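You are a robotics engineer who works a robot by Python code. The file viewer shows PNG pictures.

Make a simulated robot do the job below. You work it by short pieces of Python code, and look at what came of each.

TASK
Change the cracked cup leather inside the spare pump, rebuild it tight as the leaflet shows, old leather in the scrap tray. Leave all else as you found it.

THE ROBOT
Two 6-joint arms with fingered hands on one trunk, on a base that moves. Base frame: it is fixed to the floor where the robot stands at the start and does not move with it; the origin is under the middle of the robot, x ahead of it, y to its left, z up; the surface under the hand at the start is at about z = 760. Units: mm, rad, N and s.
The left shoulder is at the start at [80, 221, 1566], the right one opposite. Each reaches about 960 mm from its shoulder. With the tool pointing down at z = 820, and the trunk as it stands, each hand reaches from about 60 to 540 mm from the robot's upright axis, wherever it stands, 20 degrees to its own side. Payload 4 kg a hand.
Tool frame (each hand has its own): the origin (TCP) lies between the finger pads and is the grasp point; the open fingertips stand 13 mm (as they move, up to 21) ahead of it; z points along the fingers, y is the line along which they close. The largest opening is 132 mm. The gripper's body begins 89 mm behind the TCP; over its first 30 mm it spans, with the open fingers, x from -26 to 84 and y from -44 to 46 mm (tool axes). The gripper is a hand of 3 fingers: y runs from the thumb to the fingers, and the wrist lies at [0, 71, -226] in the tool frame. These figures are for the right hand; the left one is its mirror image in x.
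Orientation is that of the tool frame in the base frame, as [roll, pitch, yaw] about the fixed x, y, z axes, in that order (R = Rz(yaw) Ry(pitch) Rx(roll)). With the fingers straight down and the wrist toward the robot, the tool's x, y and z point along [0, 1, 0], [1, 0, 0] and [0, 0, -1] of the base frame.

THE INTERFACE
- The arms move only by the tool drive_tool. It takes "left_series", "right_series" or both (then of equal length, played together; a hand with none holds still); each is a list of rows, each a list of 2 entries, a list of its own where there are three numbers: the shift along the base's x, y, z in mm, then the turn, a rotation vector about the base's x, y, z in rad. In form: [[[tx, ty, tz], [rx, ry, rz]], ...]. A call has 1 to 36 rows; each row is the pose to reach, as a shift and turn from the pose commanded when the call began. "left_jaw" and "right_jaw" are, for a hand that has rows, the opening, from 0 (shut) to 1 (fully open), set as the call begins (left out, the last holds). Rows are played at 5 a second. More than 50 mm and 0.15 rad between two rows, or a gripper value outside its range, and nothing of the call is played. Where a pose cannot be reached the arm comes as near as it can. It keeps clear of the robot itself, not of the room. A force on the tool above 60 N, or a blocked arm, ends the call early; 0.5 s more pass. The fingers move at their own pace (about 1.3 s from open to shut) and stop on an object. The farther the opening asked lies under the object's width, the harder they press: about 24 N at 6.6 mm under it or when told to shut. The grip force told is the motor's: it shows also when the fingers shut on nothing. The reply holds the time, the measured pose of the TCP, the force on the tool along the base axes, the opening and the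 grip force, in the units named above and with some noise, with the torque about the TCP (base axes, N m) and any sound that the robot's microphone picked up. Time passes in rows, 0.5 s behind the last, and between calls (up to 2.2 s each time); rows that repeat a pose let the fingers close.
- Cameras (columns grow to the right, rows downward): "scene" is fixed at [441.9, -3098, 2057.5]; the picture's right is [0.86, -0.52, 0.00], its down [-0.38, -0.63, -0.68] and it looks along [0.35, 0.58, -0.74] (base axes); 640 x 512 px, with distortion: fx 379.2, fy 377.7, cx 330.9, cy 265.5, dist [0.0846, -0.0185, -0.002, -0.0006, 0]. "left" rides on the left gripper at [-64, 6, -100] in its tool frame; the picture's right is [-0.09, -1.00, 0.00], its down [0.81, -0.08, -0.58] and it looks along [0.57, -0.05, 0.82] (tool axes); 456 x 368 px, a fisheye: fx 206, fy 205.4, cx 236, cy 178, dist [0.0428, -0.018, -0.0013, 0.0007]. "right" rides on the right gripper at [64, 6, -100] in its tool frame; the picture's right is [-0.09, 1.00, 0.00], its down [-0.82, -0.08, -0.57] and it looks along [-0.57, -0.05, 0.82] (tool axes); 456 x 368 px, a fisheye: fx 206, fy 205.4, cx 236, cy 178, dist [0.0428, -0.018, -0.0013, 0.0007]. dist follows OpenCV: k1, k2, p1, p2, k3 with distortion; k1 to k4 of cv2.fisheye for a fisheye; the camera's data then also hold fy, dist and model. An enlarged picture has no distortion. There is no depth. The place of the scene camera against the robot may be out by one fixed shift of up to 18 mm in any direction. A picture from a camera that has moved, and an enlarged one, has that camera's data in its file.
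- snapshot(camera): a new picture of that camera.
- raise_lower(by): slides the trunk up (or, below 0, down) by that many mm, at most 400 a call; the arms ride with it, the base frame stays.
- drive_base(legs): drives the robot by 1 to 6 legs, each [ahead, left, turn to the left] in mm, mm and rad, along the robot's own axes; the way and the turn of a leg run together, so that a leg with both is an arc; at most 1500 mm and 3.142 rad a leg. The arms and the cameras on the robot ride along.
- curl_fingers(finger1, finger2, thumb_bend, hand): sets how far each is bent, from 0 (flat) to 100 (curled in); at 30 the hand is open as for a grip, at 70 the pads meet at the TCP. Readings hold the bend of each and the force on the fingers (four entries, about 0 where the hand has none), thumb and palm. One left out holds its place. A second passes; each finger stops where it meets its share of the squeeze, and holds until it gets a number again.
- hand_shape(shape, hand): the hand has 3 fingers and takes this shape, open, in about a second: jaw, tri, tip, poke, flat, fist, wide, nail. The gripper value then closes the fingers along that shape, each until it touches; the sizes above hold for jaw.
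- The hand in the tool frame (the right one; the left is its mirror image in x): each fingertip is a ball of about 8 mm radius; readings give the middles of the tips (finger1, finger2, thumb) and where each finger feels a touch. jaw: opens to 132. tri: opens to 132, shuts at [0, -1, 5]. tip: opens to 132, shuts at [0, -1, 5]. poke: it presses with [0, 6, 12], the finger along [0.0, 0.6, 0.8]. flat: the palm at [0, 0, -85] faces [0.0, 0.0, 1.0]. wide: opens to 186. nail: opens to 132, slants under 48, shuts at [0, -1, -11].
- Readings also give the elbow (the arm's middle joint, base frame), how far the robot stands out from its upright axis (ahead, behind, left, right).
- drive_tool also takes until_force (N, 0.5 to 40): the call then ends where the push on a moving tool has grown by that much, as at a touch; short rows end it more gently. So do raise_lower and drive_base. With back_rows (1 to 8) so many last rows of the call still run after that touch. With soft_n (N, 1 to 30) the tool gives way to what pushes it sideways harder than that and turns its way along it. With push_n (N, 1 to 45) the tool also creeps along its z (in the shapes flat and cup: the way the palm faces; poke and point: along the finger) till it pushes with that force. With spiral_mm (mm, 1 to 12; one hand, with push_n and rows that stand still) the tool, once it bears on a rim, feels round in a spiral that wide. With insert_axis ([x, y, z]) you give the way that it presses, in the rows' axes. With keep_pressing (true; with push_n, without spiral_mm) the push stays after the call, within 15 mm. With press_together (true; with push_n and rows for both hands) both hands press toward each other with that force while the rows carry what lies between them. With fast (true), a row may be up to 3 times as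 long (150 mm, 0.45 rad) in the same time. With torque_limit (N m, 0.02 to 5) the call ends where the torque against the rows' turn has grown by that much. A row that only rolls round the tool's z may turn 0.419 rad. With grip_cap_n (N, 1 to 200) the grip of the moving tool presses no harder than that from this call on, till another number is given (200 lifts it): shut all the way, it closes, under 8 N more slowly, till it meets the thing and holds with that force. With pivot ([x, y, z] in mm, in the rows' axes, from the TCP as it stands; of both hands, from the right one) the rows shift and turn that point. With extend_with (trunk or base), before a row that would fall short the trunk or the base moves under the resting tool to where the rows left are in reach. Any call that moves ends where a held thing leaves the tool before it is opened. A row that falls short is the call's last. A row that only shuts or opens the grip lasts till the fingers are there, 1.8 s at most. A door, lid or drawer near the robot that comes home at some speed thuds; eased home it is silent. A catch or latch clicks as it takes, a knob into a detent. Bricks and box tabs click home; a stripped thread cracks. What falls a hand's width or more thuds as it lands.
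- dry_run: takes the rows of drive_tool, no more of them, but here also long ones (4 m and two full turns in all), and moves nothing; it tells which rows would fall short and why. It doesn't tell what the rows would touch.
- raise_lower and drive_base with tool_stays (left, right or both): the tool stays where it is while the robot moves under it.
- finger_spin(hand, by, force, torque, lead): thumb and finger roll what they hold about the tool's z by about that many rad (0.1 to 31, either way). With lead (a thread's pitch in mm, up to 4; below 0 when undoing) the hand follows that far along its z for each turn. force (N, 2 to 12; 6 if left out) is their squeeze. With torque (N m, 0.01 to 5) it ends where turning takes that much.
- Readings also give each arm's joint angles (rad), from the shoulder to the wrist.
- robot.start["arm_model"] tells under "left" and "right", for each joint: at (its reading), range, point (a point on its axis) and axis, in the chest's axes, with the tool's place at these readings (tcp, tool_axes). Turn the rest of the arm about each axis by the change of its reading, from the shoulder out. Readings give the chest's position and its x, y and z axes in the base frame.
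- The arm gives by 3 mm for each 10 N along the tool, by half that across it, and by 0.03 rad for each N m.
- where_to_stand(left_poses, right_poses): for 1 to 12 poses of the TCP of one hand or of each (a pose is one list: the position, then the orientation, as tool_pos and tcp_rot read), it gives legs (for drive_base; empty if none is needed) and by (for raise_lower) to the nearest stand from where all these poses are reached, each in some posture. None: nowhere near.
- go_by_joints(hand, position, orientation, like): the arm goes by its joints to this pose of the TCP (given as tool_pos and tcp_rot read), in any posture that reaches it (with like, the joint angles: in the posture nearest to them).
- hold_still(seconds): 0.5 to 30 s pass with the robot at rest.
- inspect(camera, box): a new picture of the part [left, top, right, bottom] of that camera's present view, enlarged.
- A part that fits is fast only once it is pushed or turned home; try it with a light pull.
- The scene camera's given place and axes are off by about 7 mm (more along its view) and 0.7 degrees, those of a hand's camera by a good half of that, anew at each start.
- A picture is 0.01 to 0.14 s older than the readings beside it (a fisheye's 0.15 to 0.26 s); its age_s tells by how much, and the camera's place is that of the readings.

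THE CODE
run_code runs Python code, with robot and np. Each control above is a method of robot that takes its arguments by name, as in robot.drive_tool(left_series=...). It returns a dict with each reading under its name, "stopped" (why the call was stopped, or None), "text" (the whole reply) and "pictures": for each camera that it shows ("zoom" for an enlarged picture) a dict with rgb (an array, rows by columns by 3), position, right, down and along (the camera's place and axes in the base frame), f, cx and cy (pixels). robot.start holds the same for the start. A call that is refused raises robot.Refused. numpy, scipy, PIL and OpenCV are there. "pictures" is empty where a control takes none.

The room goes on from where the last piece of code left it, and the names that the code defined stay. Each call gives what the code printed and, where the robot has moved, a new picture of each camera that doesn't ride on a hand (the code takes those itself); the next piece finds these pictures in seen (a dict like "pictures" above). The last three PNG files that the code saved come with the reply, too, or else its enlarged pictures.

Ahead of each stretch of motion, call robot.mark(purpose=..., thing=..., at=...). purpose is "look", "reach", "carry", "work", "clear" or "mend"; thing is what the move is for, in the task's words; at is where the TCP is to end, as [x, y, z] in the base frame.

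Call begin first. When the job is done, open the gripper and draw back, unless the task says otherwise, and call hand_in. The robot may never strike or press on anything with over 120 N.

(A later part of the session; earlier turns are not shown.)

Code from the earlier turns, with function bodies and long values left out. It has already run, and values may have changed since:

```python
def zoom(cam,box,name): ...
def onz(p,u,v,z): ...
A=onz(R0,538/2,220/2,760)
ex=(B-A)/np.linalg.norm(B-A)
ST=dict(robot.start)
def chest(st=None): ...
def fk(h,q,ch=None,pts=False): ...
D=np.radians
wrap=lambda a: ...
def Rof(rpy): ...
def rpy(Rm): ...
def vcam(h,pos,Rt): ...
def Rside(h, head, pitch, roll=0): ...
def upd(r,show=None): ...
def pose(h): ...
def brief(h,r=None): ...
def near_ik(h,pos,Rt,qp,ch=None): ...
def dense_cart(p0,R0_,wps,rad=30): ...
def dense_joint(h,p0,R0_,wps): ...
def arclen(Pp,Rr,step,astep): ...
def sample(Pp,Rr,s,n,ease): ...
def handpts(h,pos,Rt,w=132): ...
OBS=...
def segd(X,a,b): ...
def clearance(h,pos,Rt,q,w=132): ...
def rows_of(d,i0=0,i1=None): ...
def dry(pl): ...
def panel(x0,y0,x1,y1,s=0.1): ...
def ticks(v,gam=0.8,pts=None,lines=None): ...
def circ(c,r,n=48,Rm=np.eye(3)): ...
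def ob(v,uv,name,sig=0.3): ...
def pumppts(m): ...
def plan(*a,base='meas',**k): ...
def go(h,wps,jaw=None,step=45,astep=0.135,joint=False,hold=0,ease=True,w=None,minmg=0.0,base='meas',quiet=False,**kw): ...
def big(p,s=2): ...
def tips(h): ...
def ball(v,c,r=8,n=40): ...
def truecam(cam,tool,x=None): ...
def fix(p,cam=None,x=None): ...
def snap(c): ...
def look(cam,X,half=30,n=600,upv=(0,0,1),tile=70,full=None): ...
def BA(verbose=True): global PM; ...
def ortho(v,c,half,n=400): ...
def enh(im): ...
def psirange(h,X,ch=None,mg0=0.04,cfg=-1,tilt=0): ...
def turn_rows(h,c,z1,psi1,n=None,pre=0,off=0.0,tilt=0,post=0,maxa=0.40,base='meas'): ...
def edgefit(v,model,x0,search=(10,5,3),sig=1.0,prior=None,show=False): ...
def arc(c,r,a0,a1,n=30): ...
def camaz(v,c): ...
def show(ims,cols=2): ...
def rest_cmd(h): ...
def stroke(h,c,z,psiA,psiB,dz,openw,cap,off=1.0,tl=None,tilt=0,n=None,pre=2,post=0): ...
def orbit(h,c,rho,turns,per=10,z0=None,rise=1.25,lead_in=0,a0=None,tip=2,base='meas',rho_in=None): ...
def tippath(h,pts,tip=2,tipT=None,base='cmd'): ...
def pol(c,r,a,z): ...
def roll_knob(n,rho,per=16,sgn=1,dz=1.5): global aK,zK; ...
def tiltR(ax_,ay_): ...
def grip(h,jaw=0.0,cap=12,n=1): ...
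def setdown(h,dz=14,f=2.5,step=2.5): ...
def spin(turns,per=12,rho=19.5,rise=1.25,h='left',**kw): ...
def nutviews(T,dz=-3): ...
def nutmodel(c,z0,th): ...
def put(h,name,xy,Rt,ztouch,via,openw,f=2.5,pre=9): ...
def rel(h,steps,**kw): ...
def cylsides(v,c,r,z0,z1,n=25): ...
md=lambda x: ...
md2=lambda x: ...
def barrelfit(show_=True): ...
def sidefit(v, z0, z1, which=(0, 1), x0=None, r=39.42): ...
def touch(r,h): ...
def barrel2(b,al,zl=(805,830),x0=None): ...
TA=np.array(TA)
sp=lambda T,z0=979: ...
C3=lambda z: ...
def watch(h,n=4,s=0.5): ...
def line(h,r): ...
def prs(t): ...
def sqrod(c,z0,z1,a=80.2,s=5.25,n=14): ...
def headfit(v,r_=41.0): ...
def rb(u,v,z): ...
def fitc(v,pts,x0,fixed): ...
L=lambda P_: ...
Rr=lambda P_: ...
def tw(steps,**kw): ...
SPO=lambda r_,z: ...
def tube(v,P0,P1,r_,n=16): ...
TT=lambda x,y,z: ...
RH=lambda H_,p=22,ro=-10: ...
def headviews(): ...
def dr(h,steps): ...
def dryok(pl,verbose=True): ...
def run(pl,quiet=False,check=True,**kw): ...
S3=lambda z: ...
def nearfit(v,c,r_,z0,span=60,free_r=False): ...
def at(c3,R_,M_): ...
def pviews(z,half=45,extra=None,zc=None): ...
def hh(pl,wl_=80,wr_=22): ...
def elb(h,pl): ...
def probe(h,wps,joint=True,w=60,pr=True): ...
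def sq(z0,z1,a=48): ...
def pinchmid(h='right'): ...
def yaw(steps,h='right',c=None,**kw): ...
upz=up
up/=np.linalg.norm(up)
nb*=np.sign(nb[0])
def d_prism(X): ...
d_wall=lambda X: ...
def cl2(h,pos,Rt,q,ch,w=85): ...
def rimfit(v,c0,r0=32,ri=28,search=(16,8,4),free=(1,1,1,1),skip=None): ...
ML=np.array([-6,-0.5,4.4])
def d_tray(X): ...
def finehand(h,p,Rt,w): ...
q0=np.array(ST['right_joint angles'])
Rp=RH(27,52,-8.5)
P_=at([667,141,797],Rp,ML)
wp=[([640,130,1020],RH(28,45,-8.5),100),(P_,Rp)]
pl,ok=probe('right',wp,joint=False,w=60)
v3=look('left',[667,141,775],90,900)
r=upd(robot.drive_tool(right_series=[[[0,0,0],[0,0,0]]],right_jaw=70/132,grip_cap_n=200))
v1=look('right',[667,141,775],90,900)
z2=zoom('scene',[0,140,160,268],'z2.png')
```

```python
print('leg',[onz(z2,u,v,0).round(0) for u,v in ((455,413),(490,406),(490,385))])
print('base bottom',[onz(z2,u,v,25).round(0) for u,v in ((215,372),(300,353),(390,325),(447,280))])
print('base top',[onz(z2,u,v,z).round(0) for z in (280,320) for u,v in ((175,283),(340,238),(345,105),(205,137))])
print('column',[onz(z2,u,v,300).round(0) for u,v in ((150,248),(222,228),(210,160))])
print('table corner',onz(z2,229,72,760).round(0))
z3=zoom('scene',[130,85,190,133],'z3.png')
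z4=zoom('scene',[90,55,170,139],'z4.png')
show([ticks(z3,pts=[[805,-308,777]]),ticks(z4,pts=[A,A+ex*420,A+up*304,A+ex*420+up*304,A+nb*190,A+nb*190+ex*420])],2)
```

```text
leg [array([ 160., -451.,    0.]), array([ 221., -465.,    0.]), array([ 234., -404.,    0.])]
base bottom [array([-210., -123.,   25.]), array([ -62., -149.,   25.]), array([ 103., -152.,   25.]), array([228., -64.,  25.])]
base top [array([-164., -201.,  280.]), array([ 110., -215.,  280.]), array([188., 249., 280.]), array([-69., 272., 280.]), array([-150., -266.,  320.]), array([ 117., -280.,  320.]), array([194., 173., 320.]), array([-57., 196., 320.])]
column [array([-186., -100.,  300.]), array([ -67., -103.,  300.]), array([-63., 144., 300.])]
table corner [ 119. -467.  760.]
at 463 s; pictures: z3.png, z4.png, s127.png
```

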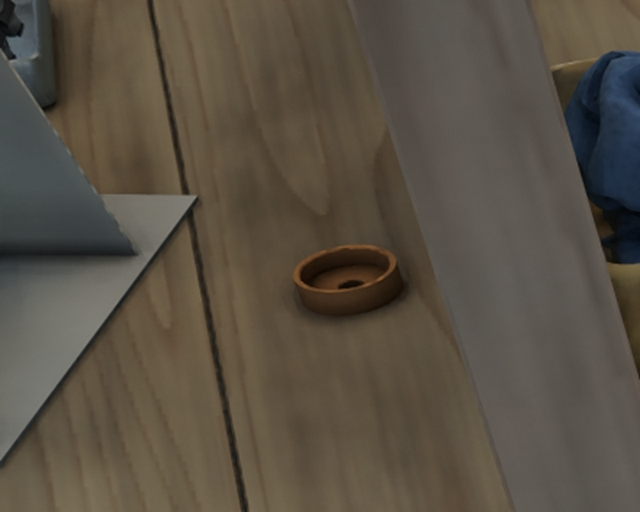

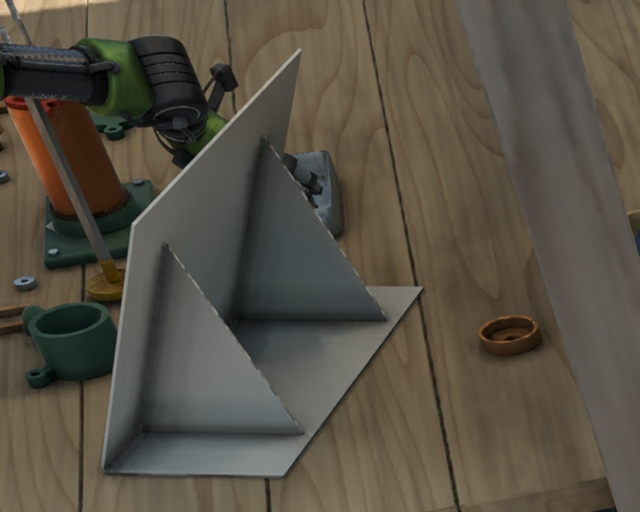

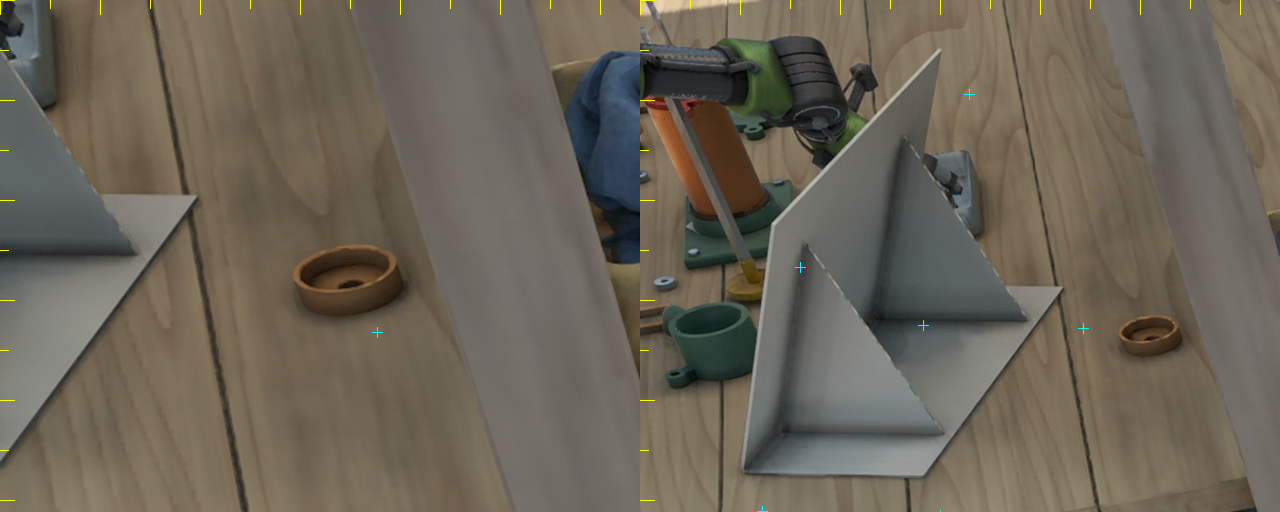

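```python
out=[]
for dx in (150,175,200):
  for dy in (-40,-70,-100,-130,-160):
    ch=(np.array([2.+dx,1.2+dy,1418]),np.eye(3)); best=[]
    for H_ in range(30,80,3):
      Rt=RH(H_,36,-8.5); P_=at([805,-308,770],Rt,ML)
      q,mg=near_ik('right',P_,Rt,q0,ch)
      if q is None or mg<0.1: continue
      c=cl2('right',P_,Rt,q,ch); best.append((round(min(c)),H_,round(c[0]),round(c[1]),round(mg,2),q.round(2).tolist(),fk('right',q,ch,pts=True)[2][2].round(0).tolist()))
    if best: print(dx,dy,max(best))
```

```text
150 -40 (-3, 36, -3, 40, 0.25, [0.41, 0.67, 0.0, 0.28, 0.94, -1.48, -0.33], [468.0, -366.0, 1148.0])
150 -70 (-4, 39, -4, 39, 0.31, [0.36, 0.64, 0.0, 0.34, 0.94, -1.5, -0.31], [465.0, -381.0, 1140.0])
150 -100 (3, 42, 3, 38, 0.31, [0.31, 0.64, 0.0, 0.34, 0.94, -1.5, -0.31], [470.0, -398.0, 1140.0])
150 -130 (19, 45, 19, 38, 0.24, [0.26, 0.67, 0.0, 0.28, 0.94, -1.48, -0.34], [481.0, -417.0, 1148.0])
150 -160 (3, 45, 3, 38, 0.42, [0.2, 0.58, 0.0, 0.45, 0.97, -1.49, -0.24], [460.0, -428.0, 1126.0])
175 -40 (-5, 42, -5, 38, 0.35, [0.43, 0.62, 0.0, 0.38, 0.87, -1.59, -0.36], [477.0, -365.0, 1135.0])
175 -70 (-1, 45, -1, 38, 0.39, [0.38, 0.59, 0.0, 0.42, 0.87, -1.6, -0.35], [477.0, -381.0, 1129.0])
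175 -100 (7, 48, 7, 37, 0.4, [0.33, 0.59, 0.0, 0.43, 0.88, -1.61, -0.34], [480.0, -398.0, 1128.0])
175 -130 (16, 51, 16, 36, 0.38, [0.27, 0.6, 0.0, 0.41, 0.88, -1.6, -0.35], [487.0, -416.0, 1131.0])
175 -160 (32, 54, 32, 36, 0.31, [0.22, 0.64, 0.0, 0.35, 0.88, -1.57, -0.37], [500.0, -435.0, 1140.0])
200 -40 (3, 48, 3, 37, 0.32, [0.45, 0.59, 0.0, 0.44, 0.8, -1.69, -0.41], [493.0, -366.0, 1128.0])
200 -70 (5, 51, 5, 36, 0.31, [0.4, 0.57, 0.0, 0.48, 0.81, -1.7, -0.4], [492.0, -382.0, 1122.0])
200 -100 (36, 57, 50, 36, 0.18, [0.34, 0.7, 0.0, 0.22, 0.77, -1.64, -0.51], [532.0, -411.0, 1156.0])
200 -130 (18, 57, 18, 36, 0.31, [0.28, 0.56, 0.0, 0.48, 0.81, -1.69, -0.39], [501.0, -416.0, 1122.0])
200 -160 (32, 60, 32, 32, 0.33, [0.23, 0.58, 0.0, 0.44, 0.82, -1.68, -0.4], [510.0, -434.0, 1127.0])
at 463 s; pictures: none, as the robot has not moved
```

```python
for p_ in (42,46):
 for dx in (150,175,200):
  for dy in (-60,-100,-140):
    best=[]
    for cz in (1418,1445,1390):
     ch=(np.array([2.+dx,1.2+dy,cz]),np.eye(3))
     for H_ in range(24,80,2):
      Rt=RH(H_,p_,-8.5); P_=at([805,-308,771],Rt,ML)
      q,mg=near_ik('right',P_,Rt,q0,ch)
      if q is None or mg<0.15 or q[3]<0.36: continue
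      c=cl2('right',P_,Rt,q,ch); best.append((round(min(c[0],c[1]+5)),cz,H_,round(c[0]),round(c[1]),round(mg,2),q.round(2).tolist()))
    if best: print(p_,dx,dy,max(best), max([b for b in best if b[1]==1418] or [0]) if max(best)[1]!=1418 else '')
```

```text
42 150 -60 (5, 1390, 48, 5, 36, 0.35, [0.35, 0.7, 0.0, 0.4, 0.78, -1.66, -0.24]) (2, 1418, 40, 2, 38, 0.37, [0.35, 0.64, 0.0, 0.4, 0.85, -1.54, -0.19])
42 150 -100 (13, 1390, 52, 13, 35, 0.34, [0.28, 0.69, 0.0, 0.4, 0.78, -1.66, -0.24]) (9, 1418, 44, 9, 37, 0.38, [0.28, 0.64, 0.0, 0.41, 0.85, -1.54, -0.19])
42 150 -140 (10, 1445, 38, 10, 38, 0.41, [0.2, 0.57, 0.0, 0.44, 0.94, -1.39, -0.12]) (9, 1418, 46, 9, 36, 0.44, [0.21, 0.6, 0.0, 0.48, 0.87, -1.54, -0.15])
42 175 -60 (19, 1390, 56, 19, 35, 0.26, [0.36, 0.71, 0.0, 0.38, 0.7, -1.75, -0.35]) (17, 1418, 48, 17, 36, 0.35, [0.37, 0.65, 0.0, 0.38, 0.77, -1.63, -0.29])
42 175 -100 (26, 1418, 52, 26, 35, 0.37, [0.3, 0.64, 0.0, 0.4, 0.77, -1.64, -0.29]) 
42 175 -140 (23, 1445, 46, 23, 36, 0.42, [0.22, 0.56, 0.0, 0.45, 0.87, -1.5, -0.2]) (22, 1418, 54, 22, 35, 0.37, [0.22, 0.6, 0.0, 0.48, 0.8, -1.64, -0.24])
42 200 -60 (34, 1418, 56, 34, 35, 0.3, [0.38, 0.66, 0.0, 0.36, 0.68, -1.71, -0.4]) 
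42 200 -100 (40, 1445, 52, 41, 35, 0.33, [0.31, 0.61, 0.0, 0.36, 0.76, -1.59, -0.35]) (32, 1418, 60, 38, 27, 0.29, [0.31, 0.64, 0.0, 0.4, 0.69, -1.72, -0.38])
42 200 -140 (38, 1445, 54, 38, 35, 0.41, [0.24, 0.56, 0.0, 0.45, 0.79, -1.6, -0.29]) (26, 1418, 62, 34, 21, 0.28, [0.23, 0.6, 0.0, 0.48, 0.72, -1.73, -0.33])
46 150 -60 (2, 1445, 32, 2, 40, 0.39, [0.33, 0.6, 0.0, 0.43, 0.88, -1.42, -0.07]) (2, 1418, 40, 2, 37, 0.43, [0.33, 0.63, 0.0, 0.47, 0.81, -1.56, -0.1])
46 150 -100 (26, 1390, 54, 26, 35, 0.33, [0.26, 0.73, 0.0, 0.36, 0.72, -1.67, -0.21]) (9, 1418, 44, 9, 36, 0.44, [0.26, 0.62, 0.0, 0.47, 0.81, -1.56, -0.1])
46 150 -140 (26, 1445, 40, 26, 37, 0.35, [0.19, 0.62, 0.0, 0.39, 0.88, -1.41, -0.08]) (23, 1418, 48, 23, 35, 0.4, [0.19, 0.65, 0.0, 0.43, 0.81, -1.55, -0.11])
46 175 -60 (28, 1418, 50, 28, 35, 0.33, [0.35, 0.68, 0.0, 0.37, 0.71, -1.64, -0.25]) 
46 175 -100 (35, 1418, 54, 35, 35, 0.35, [0.28, 0.67, 0.0, 0.39, 0.71, -1.65, -0.25]) 
46 175 -140 (35, 1445, 48, 35, 35, 0.39, [0.2, 0.6, 0.0, 0.43, 0.81, -1.52, -0.16]) (31, 1418, 56, 31, 34, 0.35, [0.2, 0.63, 0.0, 0.46, 0.74, -1.65, -0.2])
46 200 -60 (33, 1418, 58, 38, 28, 0.27, [0.36, 0.67, 0.0, 0.39, 0.63, -1.73, -0.35]) 
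46 200 -100 (40, 1445, 54, 48, 35, 0.34, [0.29, 0.62, 0.0, 0.38, 0.7, -1.61, -0.29]) (27, 1418, 60, 27, 23, 0.25, [0.28, 0.6, 0.0, 0.51, 0.66, -1.76, -0.29])
46 200 -140 (39, 1445, 56, 45, 34, 0.39, [0.21, 0.58, 0.0, 0.46, 0.73, -1.62, -0.24]) (22, 1418, 62, 27, 17, 0.25, [0.21, 0.57, 0.0, 0.57, 0.68, -1.75, -0.24])
at 463 s; pictures: none, as the robot has not moved
```

```python
DR=np.array([185.,-95,0]); RN=RH(54,44,-8.5)
pr4,Rr4=pose('right'); top=np.array([792,-326,1085.])
wp=[(pr4+[-6,-4,70],Rr4,40),(np.array([630,60,1040.]),RH(35,46,-8.5),90),(top-DR,RN)]
pl,ok=probe('right',wp,joint=False,w=84); print(min(hh(pl,26,84)),np.array(pl['right']['P']).round(0).tolist())
def armpts(h,p,Rt,q,ch,w):
    X,r=finehand(h,p,Rt,w); J=fk(h,q,ch,pts=True)[2]
    Xa=np.array([J[2]+(J[4]-J[2])*u for u in np.linspace(0,1,10)]+[J[1]+(J[2]-J[1])*u for u in np.linspace(0,1,5)])
    return np.r_[X,Xa],np.r_[r,[55]*10,[60]*5]
def allcl(X,r): return dict(leaf=round((d_prism(X)-r).min()),wall=round((d_wall(X)-r).min()),**{k:round((segd(X,a_,b_)-r-rr).min()) for k,(a_,b_,rr) in OBS.items() if k in('rodA','rodB','piston')})
ch0=chest(); qR,_=near_ik('right',top-DR,RN,q0); print(qR)
XR,rR=armpts('right',top-DR,RN,qR,ch0,84); XL,rL=armpts('left',*pose('left'),np.array(ST['left_joint angles']),ch0,26)
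for u in (0,.33,.66,1): print(u,allcl(XR+DR*u,rR),allcl(XL+DR*u,rL))
ch1=(ch0[0]+DR,ch0[1]); q=qR; Pn=at([805,-308,771],RN,ML)
for u in np.linspace(0,1,8):
    p_=top+(Pn-top)*u; q,mg=near_ik('right',p_,RN,q,ch1); print(p_.round(0),round(mg,2),q.round(2),allcl(*armpts('right',p_,RN,q,ch1,84)))
```

```text
FAIL row 10 of 14 [ 618.  -95. 1064.] [ 0.06  0.37  0.    1.75  1.06 -2.05  0.84] [ 249. -233. 1084.] (row 10: joint 5 at its end (1 is at the shoulder); short by 13.0 mm and 0.017 r
107 [[667.0, 143.0, 815.0], [663.0, 138.0, 858.0], [656.0, 124.0, 898.0], [649.0, 106.0, 937.0], [642.0, 88.0, 975.0], [635.0, 63.0, 1009.0], [629.0, 29.0, 1035.0], [625.0, -11.0, 1050.0], [621.0, -53.0, 1057.0], [618.0, -95.0, 1064.0], [614.0, -138.0, 1071.0], [611.0, -180.0, 1077.0], [608.0, -214.0, 1082.0], [607.0, -231.0, 1085.0]]
[ 0.34  0.49  0.    1.61  1.17 -2.36  0.62]
0 {'leaf': 53, 'wall': 244, 'rodA': 383, 'rodB': 489, 'piston': 276} {'leaf': 350, 'wall': 489, 'rodA': 61, 'rodB': 66, 'piston': 138}
0.33 {'leaf': 46, 'wall': 178, 'rodA': 432, 'rodB': 533, 'piston': 329} {'leaf': 297, 'wall': 423, 'rodA': 69, 'rodB': 85, 'piston': 121}
0.66 {'leaf': 73, 'wall': 113, 'rodA': 474, 'rodB': 581, 'piston': 360} {'leaf': 247, 'wall': 357, 'rodA': 69, 'rodB': 101, 'piston': 130}
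1 {'leaf': 44, 'wall': 45, 'rodA': 503, 'rodB': 616, 'piston': 387} {'leaf': 200, 'wall': 290, 'rodA': 76, 'rodB': 97, 'piston': 134}
[ 792. -326. 1085.] -0.36 [ 0.34  0.49  0.    1.61  1.17 -2.36  0.62] {'leaf': 44, 'wall': 45, 'rodA': 503, 'rodB': 616, 'piston': 387}
[ 794. -323. 1041.] -0.3 [ 0.34  0.45  0.    1.54  1.07 -2.31  0.49] {'leaf': 41, 'wall': 43, 'rodA': 496, 'rodB': 610, 'piston': 380}
[ 796. -321.  997.] -0.24 [ 0.33  0.42  0.    1.46  0.99 -2.25  0.36] {'leaf': 32, 'wall': 42, 'rodA': 491, 'rodB': 605, 'piston': 375}
[ 798. -318.  954.] -0.16 [ 0.32  0.41  0.    1.35  0.91 -2.17  0.24] {'leaf': 21, 'wall': 41, 'rodA': 489, 'rodB': 602, 'piston': 372}
[ 800. -315.  910.] -0.08 [ 0.32  0.41  0.    1.22  0.85 -2.09  0.13] {'leaf': 11, 'wall': 39, 'rodA': 488, 'rodB': 602, 'piston': 371}
[ 801. -312.  866.] 0.02 [ 0.31  0.43  0.    1.06  0.8  -1.99  0.02] {'leaf': 4, 'wall': 38, 'rodA': 489, 'rodB': 603, 'piston': 373}
[ 803. -310.  822.] 0.14 [ 0.31  0.48  0.    0.85  0.76 -1.87 -0.1 ] {'leaf': 2, 'wall': 37, 'rodA': 494, 'rodB': 607, 'piston': 379}
[ 805. -307.  778.] 0.31 [ 0.3   0.6   0.    0.49  0.73 -1.69 -0.26] {'leaf': 21, 'wall': 35, 'rodA': 511, 'rodB': 619, 'piston': 398}
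at 463 s; pictures: scene
```

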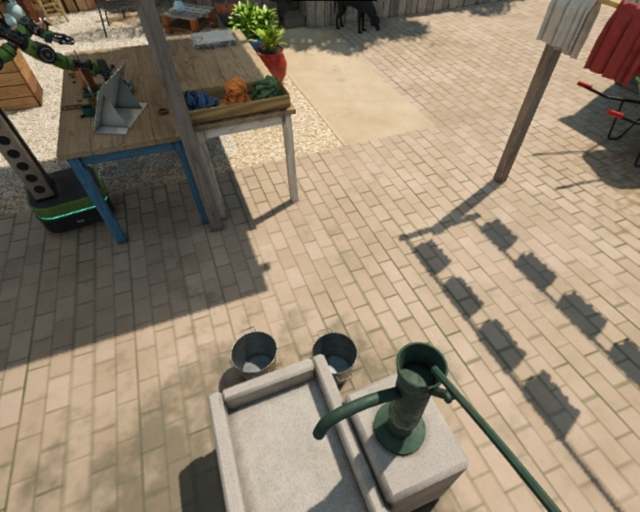

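```python
def armpts(h,p,Rt,q,ch,w,fine=False):
    X,r=(finehand if fine else handpts)(h,p,Rt,w); J=fk(h,q,ch,pts=True)[2]
    Xa=np.array([J[2]+(J[4]-J[2])*u for u in np.linspace(0,1,12)]+[J[1]+(J[2]-J[1])*u for u in np.linspace(0,1,4)])
    return np.r_[X,Xa],np.r_[r,[58,56,52,48,45,45,45,45,48,50,52,52],[60]*4]
def sc(p_,Rt,ch,qq):
    q,mg=near_ik('right',p_,Rt,qq,ch)
    if q is None: return -99,-9,0,0,None
    X,r=armpts('right',p_,Rt,q,ch,84); a_,b_=(d_prism(X)-r).min(),(d_wall(X)-r).min()
    return min(a_,b_+3,(mg-0.06)*400,(q[3]-0.25)*300),mg,a_,b_,q
for DRx in ((185,-95),(185,-150),(200,-130),(200,-170),(170,-170)):
    ch1=(ch0[0]+[*DRx,0],ch0[1]); print(DRx)
    for z in (778,800,830,870,930,1000,1070):
        best=(-999,)
        for dxy in ([0] if z<805 else (0,-20,-40)):
          for H_ in range(15,72,4):
            for p_ in ((42,46) if z<790 else (25,35,42,50)):
                P_=np.array([805+0.19*dxy*1.0,-307+dxy,z]); s_=sc(P_,RH(H_,p_,-8.5),ch1,q0)
                if s_[0]>best[0]: best=(round(s_[0]),dxy,H_,p_,round(s_[1],2),round(s_[2]),round(s_[3]))
        print('   ',z,best,end='')
    print()
```

```text
(185, -95)
    778 (38, 0, 55, 42, 0.34, 40, 36)    800 (33, 0, 59, 42, 0.23, 36, 30)    830 (32, -40, 55, 25, 0.2, 45, 37)    870 (7, 0, 67, 25, 0.08, 74, 14)    930 (19, 0, 31, 50, 0.12, 19, 41)    1000 (50, 0, 15, 50, 0.22, 50, 49)    1070 (57, 0, 15, 25, 0.44, 57, 54)
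(185, -150)
    778 (33, 0, 59, 42, 0.35, 42, 30)    800 (28, 0, 59, 35, 0.28, 28, 36)    830 (36, -40, 59, 25, 0.18, 36, 37)    870 (7, 0, 51, 50, 0.08, 7, 35)    930 (15, 0, 35, 50, 0.15, 15, 39)    1000 (43, 0, 15, 50, 0.3, 43, 49)    1070 (55, 0, 15, 35, 0.39, 60, 52)
(200, -130)
    778 (22, 0, 59, 42, 0.27, 22, 30)    800 (26, 0, 63, 35, 0.23, 40, 23)    830 (32, 0, 63, 25, 0.16, 38, 29)    870 (-2, 0, 47, 50, 0.08, -2, 36)    930 (15, 0, 15, 50, 0.39, 15, 49)    1000 (43, 0, 15, 50, 0.26, 43, 49)    1070 (55, 0, 15, 35, 0.35, 61, 52)
(200, -170)
    778 (21, 0, 63, 42, 0.29, 37, 18)    800 (32, 0, 59, 25, 0.31, 32, 37)    830 (29, -40, 63, 25, 0.13, 32, 29)    870 (3, 0, 63, 25, 0.07, 6, 29)    930 (12, 0, 23, 50, 0.34, 12, 45)    1000 (39, 0, 15, 50, 0.32, 39, 49)    1070 (55, 0, 15, 35, 0.42, 55, 52)
(170, -170)
    778 (36, 0, 55, 42, 0.4, 36, 36)    800 (33, 0, 59, 42, 0.3, 36, 30)    830 (40, 0, 59, 25, 0.29, 41, 37)    870 (27, 0, 63, 25, 0.13, 31, 29)    930 (17, 0, 23, 50, 0.36, 17, 45)    1000 (44, 0, 15, 50, 0.34, 44, 49)    1070 (55, 0, 15, 35, 0.44, 59, 52)
at 463 s; pictures: none, as the robot has not moved
```

```python
UPZ=160; DR=np.array([180.,-95,0]); RN=RH(53,44,-8.5)
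chA=(ch0[0]+[0,0,UPZ],ch0[1]); chB=(chA[0]+DR,ch0[1]); chC=(ch0[0]+DR,ch0[1])
Pn=at([805,-308,771],RN,ML); top=np.array([790,-315,1075.]); Rtop=RH(30,42,-8.5)
def chk(ps,Rs,ch,q,w=84):
    for p_,R_ in zip(ps,Rs):
        q,mg=near_ik('right',p_,R_,q,ch); print('  ',np.round(p_),round(mg,2),q.round(2),allcl(*armpts('right',p_,R_,q,ch,w,True)))
    return q
Pp,Rr=dense_cart(pr4+[0,0,UPZ],Rr4,[(np.array([640,40,1070.]),RH(28,46,-8.5),70),(top-DR,Rtop)]); q=chk(Pp[::57],Rr.as_matrix()[::57],chA,q0)
XR,rR=armpts('right',top-DR,Rtop,q,chA,84,True)
for u in (0,.15,.33,.66,1): print(u,allcl(XR+DR*u,rR))
Pp,Rr=dense_cart(top,Rtop,[(Pn+[0,0,UPZ],RN)]); q=chk(Pp[::57],Rr.as_matrix()[::57],chB,q)
chk([Pn],[RN],chC,q)
```

```text
[669. 144. 952.] 0.41 [-0.45  0.69  0.    0.45  0.97 -0.9   0.61] {'leaf': 152, 'wall': 260, 'rodA': 108, 'rodB': 154, 'piston': 113}
   [658. 105. 996.] 0.9 [-0.39  0.44  0.    1.    0.85 -1.11  0.81] {'leaf': 131, 'wall': 264, 'rodA': 129, 'rodB': 174, 'piston': 110}
   [ 647.   65. 1038.] 0.75 [-0.32  0.32  0.    1.28  0.83 -1.25  0.86] {'leaf': 118, 'wall': 267, 'rodA': 143, 'rodB': 207, 'piston': 127}
   [ 638.   16. 1064.] 0.64 [-0.23  0.25  0.    1.46  0.85 -1.37  0.84] {'leaf': 95, 'wall': 267, 'rodA': 172, 'rodB': 251, 'piston': 138}
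   [ 631.  -40. 1072.] 0.53 [-0.1   0.19  0.    1.54  0.89 -1.48  0.77] {'leaf': 70, 'wall': 263, 'rodA': 211, 'rodB': 301, 'piston': 146}
   [ 624. -100. 1073.] 0.42 [ 0.03  0.17  0.    1.57  0.92 -1.58  0.67] {'leaf': 50, 'wall': 259, 'rodA': 258, 'rodB': 355, 'piston': 171}
   [ 617. -160. 1074.] 0.32 [ 0.18  0.16  0.    1.57  0.95 -1.69  0.57] {'leaf': 37, 'wall': 254, 'rodA': 309, 'rodB': 410, 'piston': 210}
   [ 610. -220. 1075.] 0.21 [ 0.32  0.18  0.    1.54  0.96 -1.8   0.47] {'leaf': 40, 'wall': 250, 'rodA': 362, 'rodB': 466, 'piston': 257}
0 {'leaf': 40, 'wall': 250, 'rodA': 362, 'rodB': 466, 'piston': 257}
0.15 {'leaf': 54, 'wall': 221, 'rodA': 383, 'rodB': 486, 'piston': 279}
0.33 {'leaf': 36, 'wall': 186, 'rodA': 410, 'rodB': 511, 'piston': 308}
0.66 {'leaf': 64, 'wall': 122, 'rodA': 462, 'rodB': 558, 'piston': 365}
1 {'leaf': 115, 'wall': 55, 'rodA': 507, 'rodB': 610, 'piston': 403}
   [ 790. -315. 1075.] 0.21 [ 0.32  0.18  0.    1.54  0.96 -1.8   0.47] {'leaf': 115, 'wall': 55, 'rodA': 507, 'rodB': 610, 'piston': 403}
   [ 792. -314. 1055.] 0.2 [ 0.32  0.21  0.    1.45  0.95 -1.81  0.38] {'leaf': 107, 'wall': 52, 'rodA': 510, 'rodB': 610, 'piston': 406}
   [ 794. -313. 1036.] 0.19 [ 0.32  0.25  0.    1.34  0.92 -1.82  0.3 ] {'leaf': 102, 'wall': 49, 'rodA': 513, 'rodB': 610, 'piston': 410}
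   [ 797. -312. 1016.] 0.19 [ 0.31  0.29  0.    1.23  0.9  -1.82  0.2 ] {'leaf': 100, 'wall': 46, 'rodA': 518, 'rodB': 611, 'piston': 414}
   [ 799. -310.  997.] 0.2 [ 0.31  0.34  0.    1.1   0.87 -1.81  0.11] {'leaf': 100, 'wall': 43, 'rodA': 520, 'rodB': 613, 'piston': 421}
   [ 801. -309.  977.] 0.21 [ 0.31  0.4   0.    0.95  0.83 -1.79  0.01] {'leaf': 99, 'wall': 40, 'rodA': 523, 'rodB': 615, 'piston': 426}
   [ 803. -308.  958.] 0.25 [ 0.3   0.48  0.    0.76  0.79 -1.76 -0.11] {'leaf': 99, 'wall': 38, 'rodA': 526, 'rodB': 617, 'piston': 429}
   [ 805. -307.  938.] 0.34 [ 0.3   0.62  0.    0.46  0.74 -1.67 -0.25] {'leaf': 99, 'wall': 35, 'rodA': 528, 'rodB': 619, 'piston': 432}
   [ 805. -307.  778.] 0.34 [ 0.3   0.62  0.    0.46  0.74 -1.67 -0.25] {'leaf': 28, 'wall': 35, 'rodA': 513, 'rodB': 619, 'piston': 399}
at 463 s; pictures: none, as the robot has not moved
```

```python
LREF=dict(pose=pose('left'),q=list(ST['left_joint angles']),chest=chest(),base=list(ST['robot x, y, heading']),full=snap('left'),
  A=look('left',TA,25,700),disc=look('left',S3(772),55,700),sp=look('left',[366,121,768],30,700),B=look('left',[500,215,920],60,700))
robot.mark(purpose='reach',thing='new cup leather',at=list(Pn))
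r=upd(robot.raise_lower(by=UPZ)); line('right',r); print(ST['chest position'],ST['left_tool_pos'])
wp=[(np.array([640,40,1070.]),RH(28,46,-8.5),70),(top-DR,Rtop)]
pl,ok=probe('right',wp,joint=False,w=84); assert ok
r=go('right',wp,jaw=86/132)
a=snap('right'); show([upz(a),ticks(look('right',[800,-308,770],200,736),pts=[[805,-308,777],A+up*304,A+up*304+ex*210,A+up*304+ex*420])],2)
```

```text
465.9 [667.5, 144.3, 950.3] F [-0.1, 0.4, -0.1] mean  T [0.03, 0.03, 0.0] w 70.6 gf 0.1 ff [0.0, 0.1, 0.0, 0.0, 0.0, 0.0]   
[2.8, 0.6, 1577.5] [479.3, 201.7, 1240.3]
  ok 11 {'pump': 133, 'rod': 260, 'rodA': 114, 'rodB': 159, 'knob': 446, 'head': 292, 'piston': 108, 'table': 191, 'leaflet': 40} 0.21
right rows 11 min margin 0.21@10 max dq 0.29 q [ 0.31  0.18  0.    1.55  0.97 -1.8   0.48] {'leaflet': 40}
right t 469.3 pos [ 612.  -220.  1077.1] rpy [170.9 -47.3  42.6] F [0.3, 0.5, -0.3] T [-0.01, -0.01, 0.01] w 87.4 gf 0.0 ff [0.1, 0.1, 0.1, 0.0, 0.0, 0.0] | stopped: None
   ["right joints allow a turn about the tool's z of: [2.269, -3.491]", 'stops so far: 2, the hardest at 91 N']
at 469 s; pictures: scene, s128.png
```

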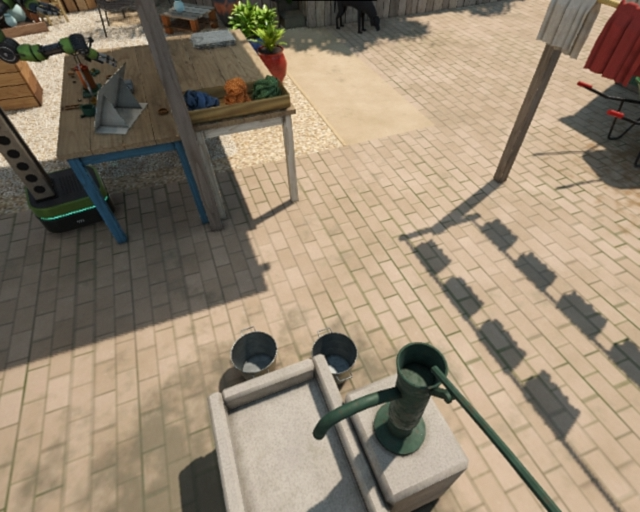

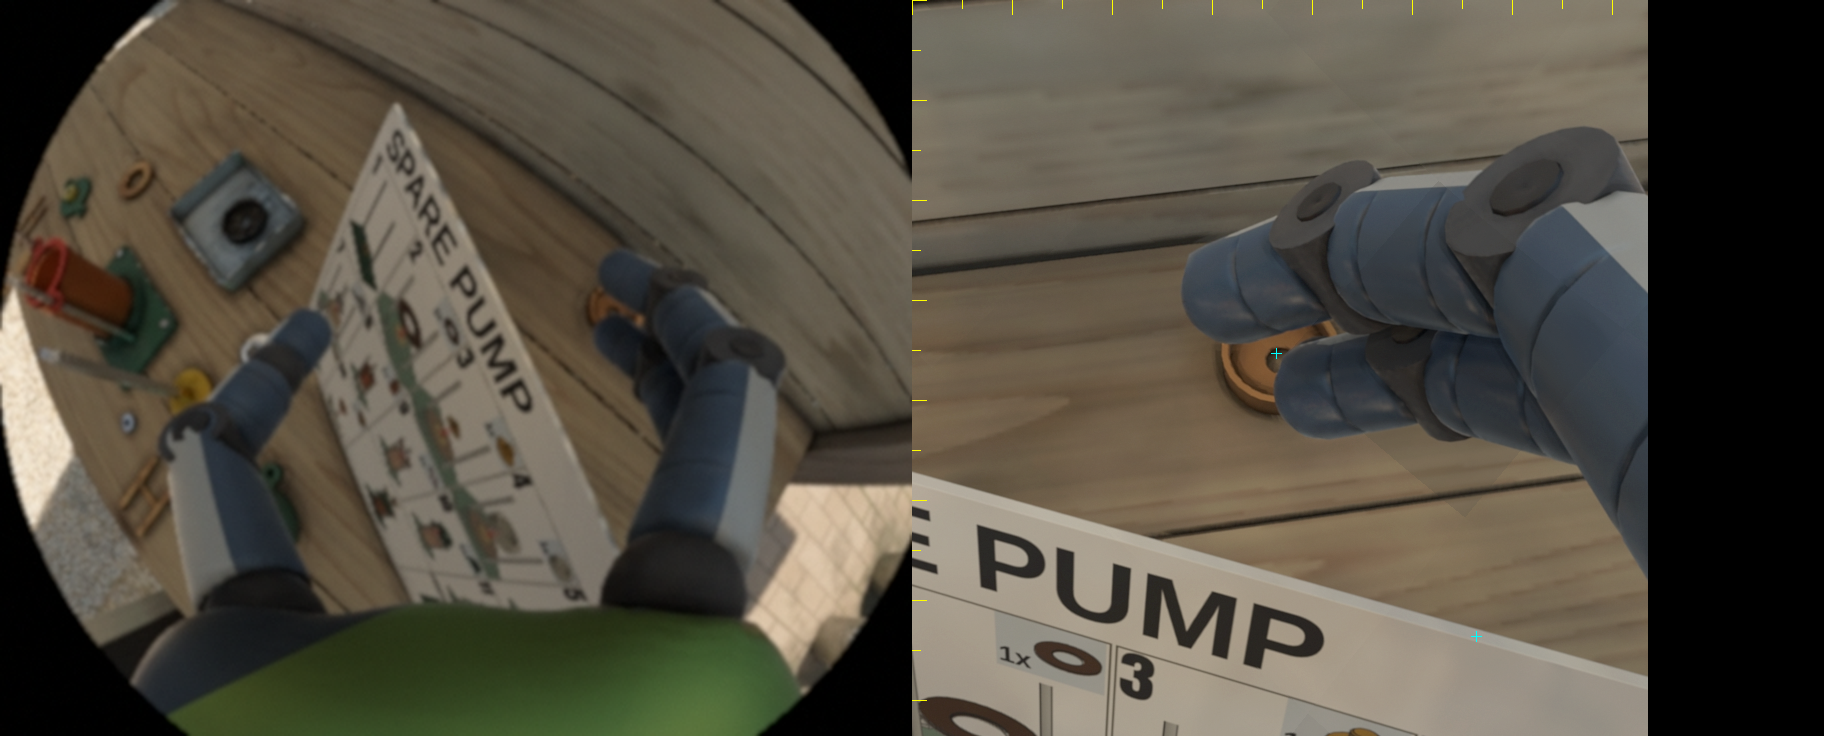

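```python
v=fix(look('right',[800,-308,770],200,736)); print([onz(v,u,w_,760).round(0) for u,w_ in ((0,277),(280,243))])
f=fix(a); print([onz(f,u/2,w_/2,760).round(0) for u,w_ in ((812,432),(500,165),(400,100))])
r=upd(robot.drive_base(legs=[[float(DR[0]),float(DR[1]),0.0]])); line('right',r); print(ST['robot x, y, heading'],ST['chest position'],ST['left_tool_pos'])
v1=look('right',[805,-308,770],70,900); a=snap('right')
show([upz(a),ticks(v1,lines=[circ([805,-308,777.5],31.8,80)])],2)
```

```text
[array([ 929., -123.,  760.]), array([ 902., -286.,  760.])]
[array([ 839., -655.,  760.]), array([915., -93., 760.]), array([948.,  97., 760.])]
471.9 [788.2, -317.2, 1077.0] F [0.2, -0.1, -0.8] mean  T [0.0, -0.03, -0.02] w 87.4 gf 0.0 ff [0.0, 0.0, 0.0, 0.0, 0.0, 0.1]   
[179.9, -94.8, 0.001] [180.3, -95.3, 1577.8] [655.9, 104.1, 1241.9]
at 472 s; pictures: scene, s129.png
```

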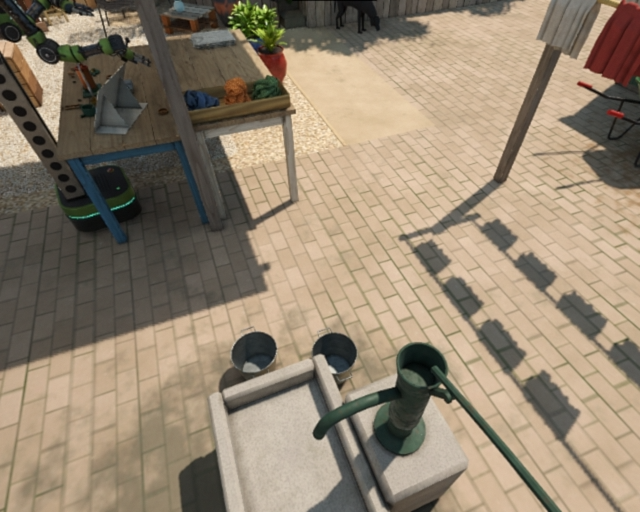

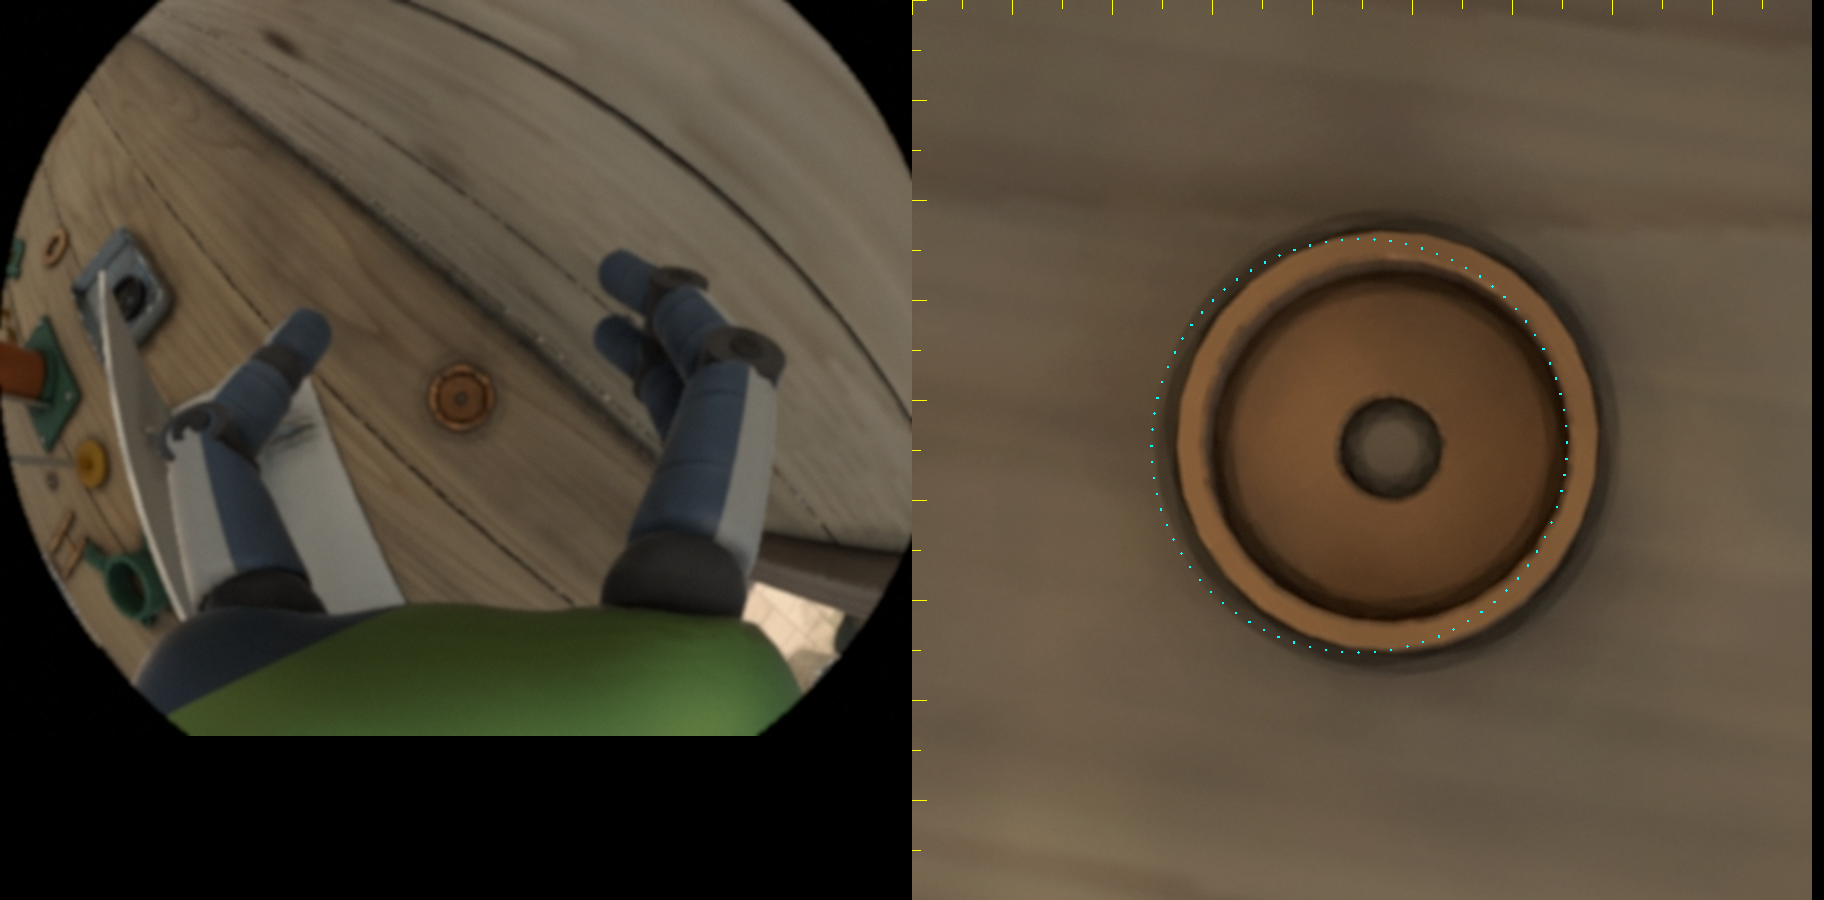

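```python
d_wall=lambda X:(948+0.166*X[:,1]-X[:,0])*0.986
c0=onz(fix(v1),(1177+1598)/2-912,(231+651)/2,777.5); print(c0)
x,e=rimfit(v1,c0,32.2,28,free=(1,1,0,1)); print(x,e); NLc=x[:3].copy()
f=fix(a); print([onz(f,u/2,w_/2,760).round(0) for u,w_ in ((150,48),(400,240),(560,375),(310,378))],[onz(f,u/2,w_/2,1022).round(0) for u,w_ in ((102,272),(180,612))])
ch=chest(); chC=(ch[0]-[0,0,UPZ],ch[1])
for H_ in (50,52,54,56):
    RN=RH(H_,44,-8.5); Pn=at([NLc[0],NLc[1],771],RN,ML); print(H_); chk([Pn+[0,0,30],Pn],[RN]*2,chC,q0,80)
```

```text
[ 805.47 -312.49  777.5 ]
[ 805.79 -312.28  777.5    32.08] 0.3762279879296
[array([1072.,  714.,  760.]), array([ 927., -149.,  760.]), array([ 886., -390.,  760.]), array([ 735., -159.,  760.])] [array([ 720., -104., 1022.]), array([ 610., -267., 1022.])]
50
   [ 806. -311.  808.] 0.22 [ 0.3   0.49  0.    0.79  0.79 -1.78 -0.08] {'leaf': 3, 'wall': 32, 'rodA': 496, 'rodB': 609, 'piston': 381}
   [ 806. -311.  778.] 0.34 [ 0.3   0.58  0.    0.54  0.77 -1.67 -0.19] {'leaf': 15, 'wall': 32, 'rodA': 508, 'rodB': 620, 'piston': 394}
52
   [ 806. -311.  808.] 0.21 [ 0.3   0.52  0.    0.74  0.77 -1.79 -0.12] {'leaf': 9, 'wall': 32, 'rodA': 500, 'rodB': 612, 'piston': 385}
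   [ 806. -311.  778.] 0.34 [ 0.3   0.62  0.    0.46  0.75 -1.66 -0.24] {'leaf': 28, 'wall': 32, 'rodA': 515, 'rodB': 624, 'piston': 402}
54
   [ 806. -311.  808.] 0.21 [ 0.3   0.55  0.    0.69  0.75 -1.8  -0.16] {'leaf': 17, 'wall': 32, 'rodA': 504, 'rodB': 616, 'piston': 389}
   [ 806. -311.  778.] 0.28 [ 0.3   0.7   0.    0.32  0.73 -1.63 -0.31] {'leaf': 48, 'wall': 32, 'rodA': 527, 'rodB': 625, 'piston': 415}
56
   [ 806. -311.  808.] 0.2 [ 0.3   0.58  0.    0.63  0.73 -1.8  -0.2 ] {'leaf': 25, 'wall': 31, 'rodA': 508, 'rodB': 620, 'piston': 394}
Traceback (most recent call last):
  File "code202", line 8, in <module>
    RN=RH(H_,44,-8.5); Pn=at([NLc[0],NLc[1],771],RN,ML); print(H_); chk([Pn+[0,0,30],Pn],[RN]*2,chC,q0,80)
                                                                    ~~~^^^^^^^^^^^^^^^^^^^^^^^^^^^^^^^^^^^
  File "code199", line 7, in chk
    q,mg=near_ik('right',p_,R_,q,ch); print('  ',np.round(p_),round(mg,2),q.round(2),allcl(*armpts('right',p_,R_,q,ch,w,True)))
                                                                          ^^^^^^^
AttributeError: 'NoneType' object has no attribute 'round'
at 472 s; pictures: none, as the robot has not moved
```

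```python
RN=RH(53,44,-8.5); Pn=at([NLc[0],NLc[1],771.5],RN,ML); print(Pn)
r=go('right',[(Pn+[0,0,UPZ],RN)],step=32); print(ST['right_joint angles'],ST['right_elbow'],ST['chest position'])
r=upd(robot.raise_lower(by=-128)); line('right',r); print(ST['right_joint angles'],ST['right_elbow'],ST['chest position'])
v1=look('right',NLc,60,900); x,e=rimfit(v1,NLc,32.1,28,free=(1,1,1,0)); print(x,e,pinchmid())
z4=zoom('scene',[70,45,190,141],'z4.png')
show([ticks(v1,lines=[circ(x[:3],x[3],80)]),ticks(z4)],2)
```

```text
[ 806.08 -311.24  778.88]
right rows 6 min margin 0.18@1 max dq 0.26 q [ 0.3   0.65  0.    0.41  0.74 -1.66 -0.27] {}
right t 473.6 pos [ 808.3 -311.9  939.8] rpy [171.1 -45.4  65.2] F [0.6, 0.1, 1.1] T [0.04, 0.02, 0.0] w 87.4 gf 0.1 ff [0.0, 0.0, 0.0, 0.0, 0.0, 0.1] | stopped: None
   ["right joints allow a turn about the tool's z of: [0.349, -2.967]", 'stops so far: 2, the hardest at 91 N']
[0.304, 0.606, 0.0, 0.503, 0.742, -1.691, -0.243] [491.9, -392.2, 1289.0] [181.6, -96.0, 1578.0]
476.0 [808.0, -312.8, 811.5] F [0.1, -0.6, 0.2] mean  T [0.01, -0.01, -0.01] w 87.4 gf 0.1 ff [0.0, 0.1, 0.0, 0.0, 0.0, 0.0]   
[0.304, 0.606, 0.0, 0.504, 0.74, -1.691, -0.241] [488.2, -390.2, 1165.5] [180.3, -98.0, 1450.9]
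[ 805.2  -312.25  776.93   32.1 ] 0.8993019156513112 [ 808.51 -313.43  803.61]
at 476 s; pictures: scene, z4.png, s130.png
```

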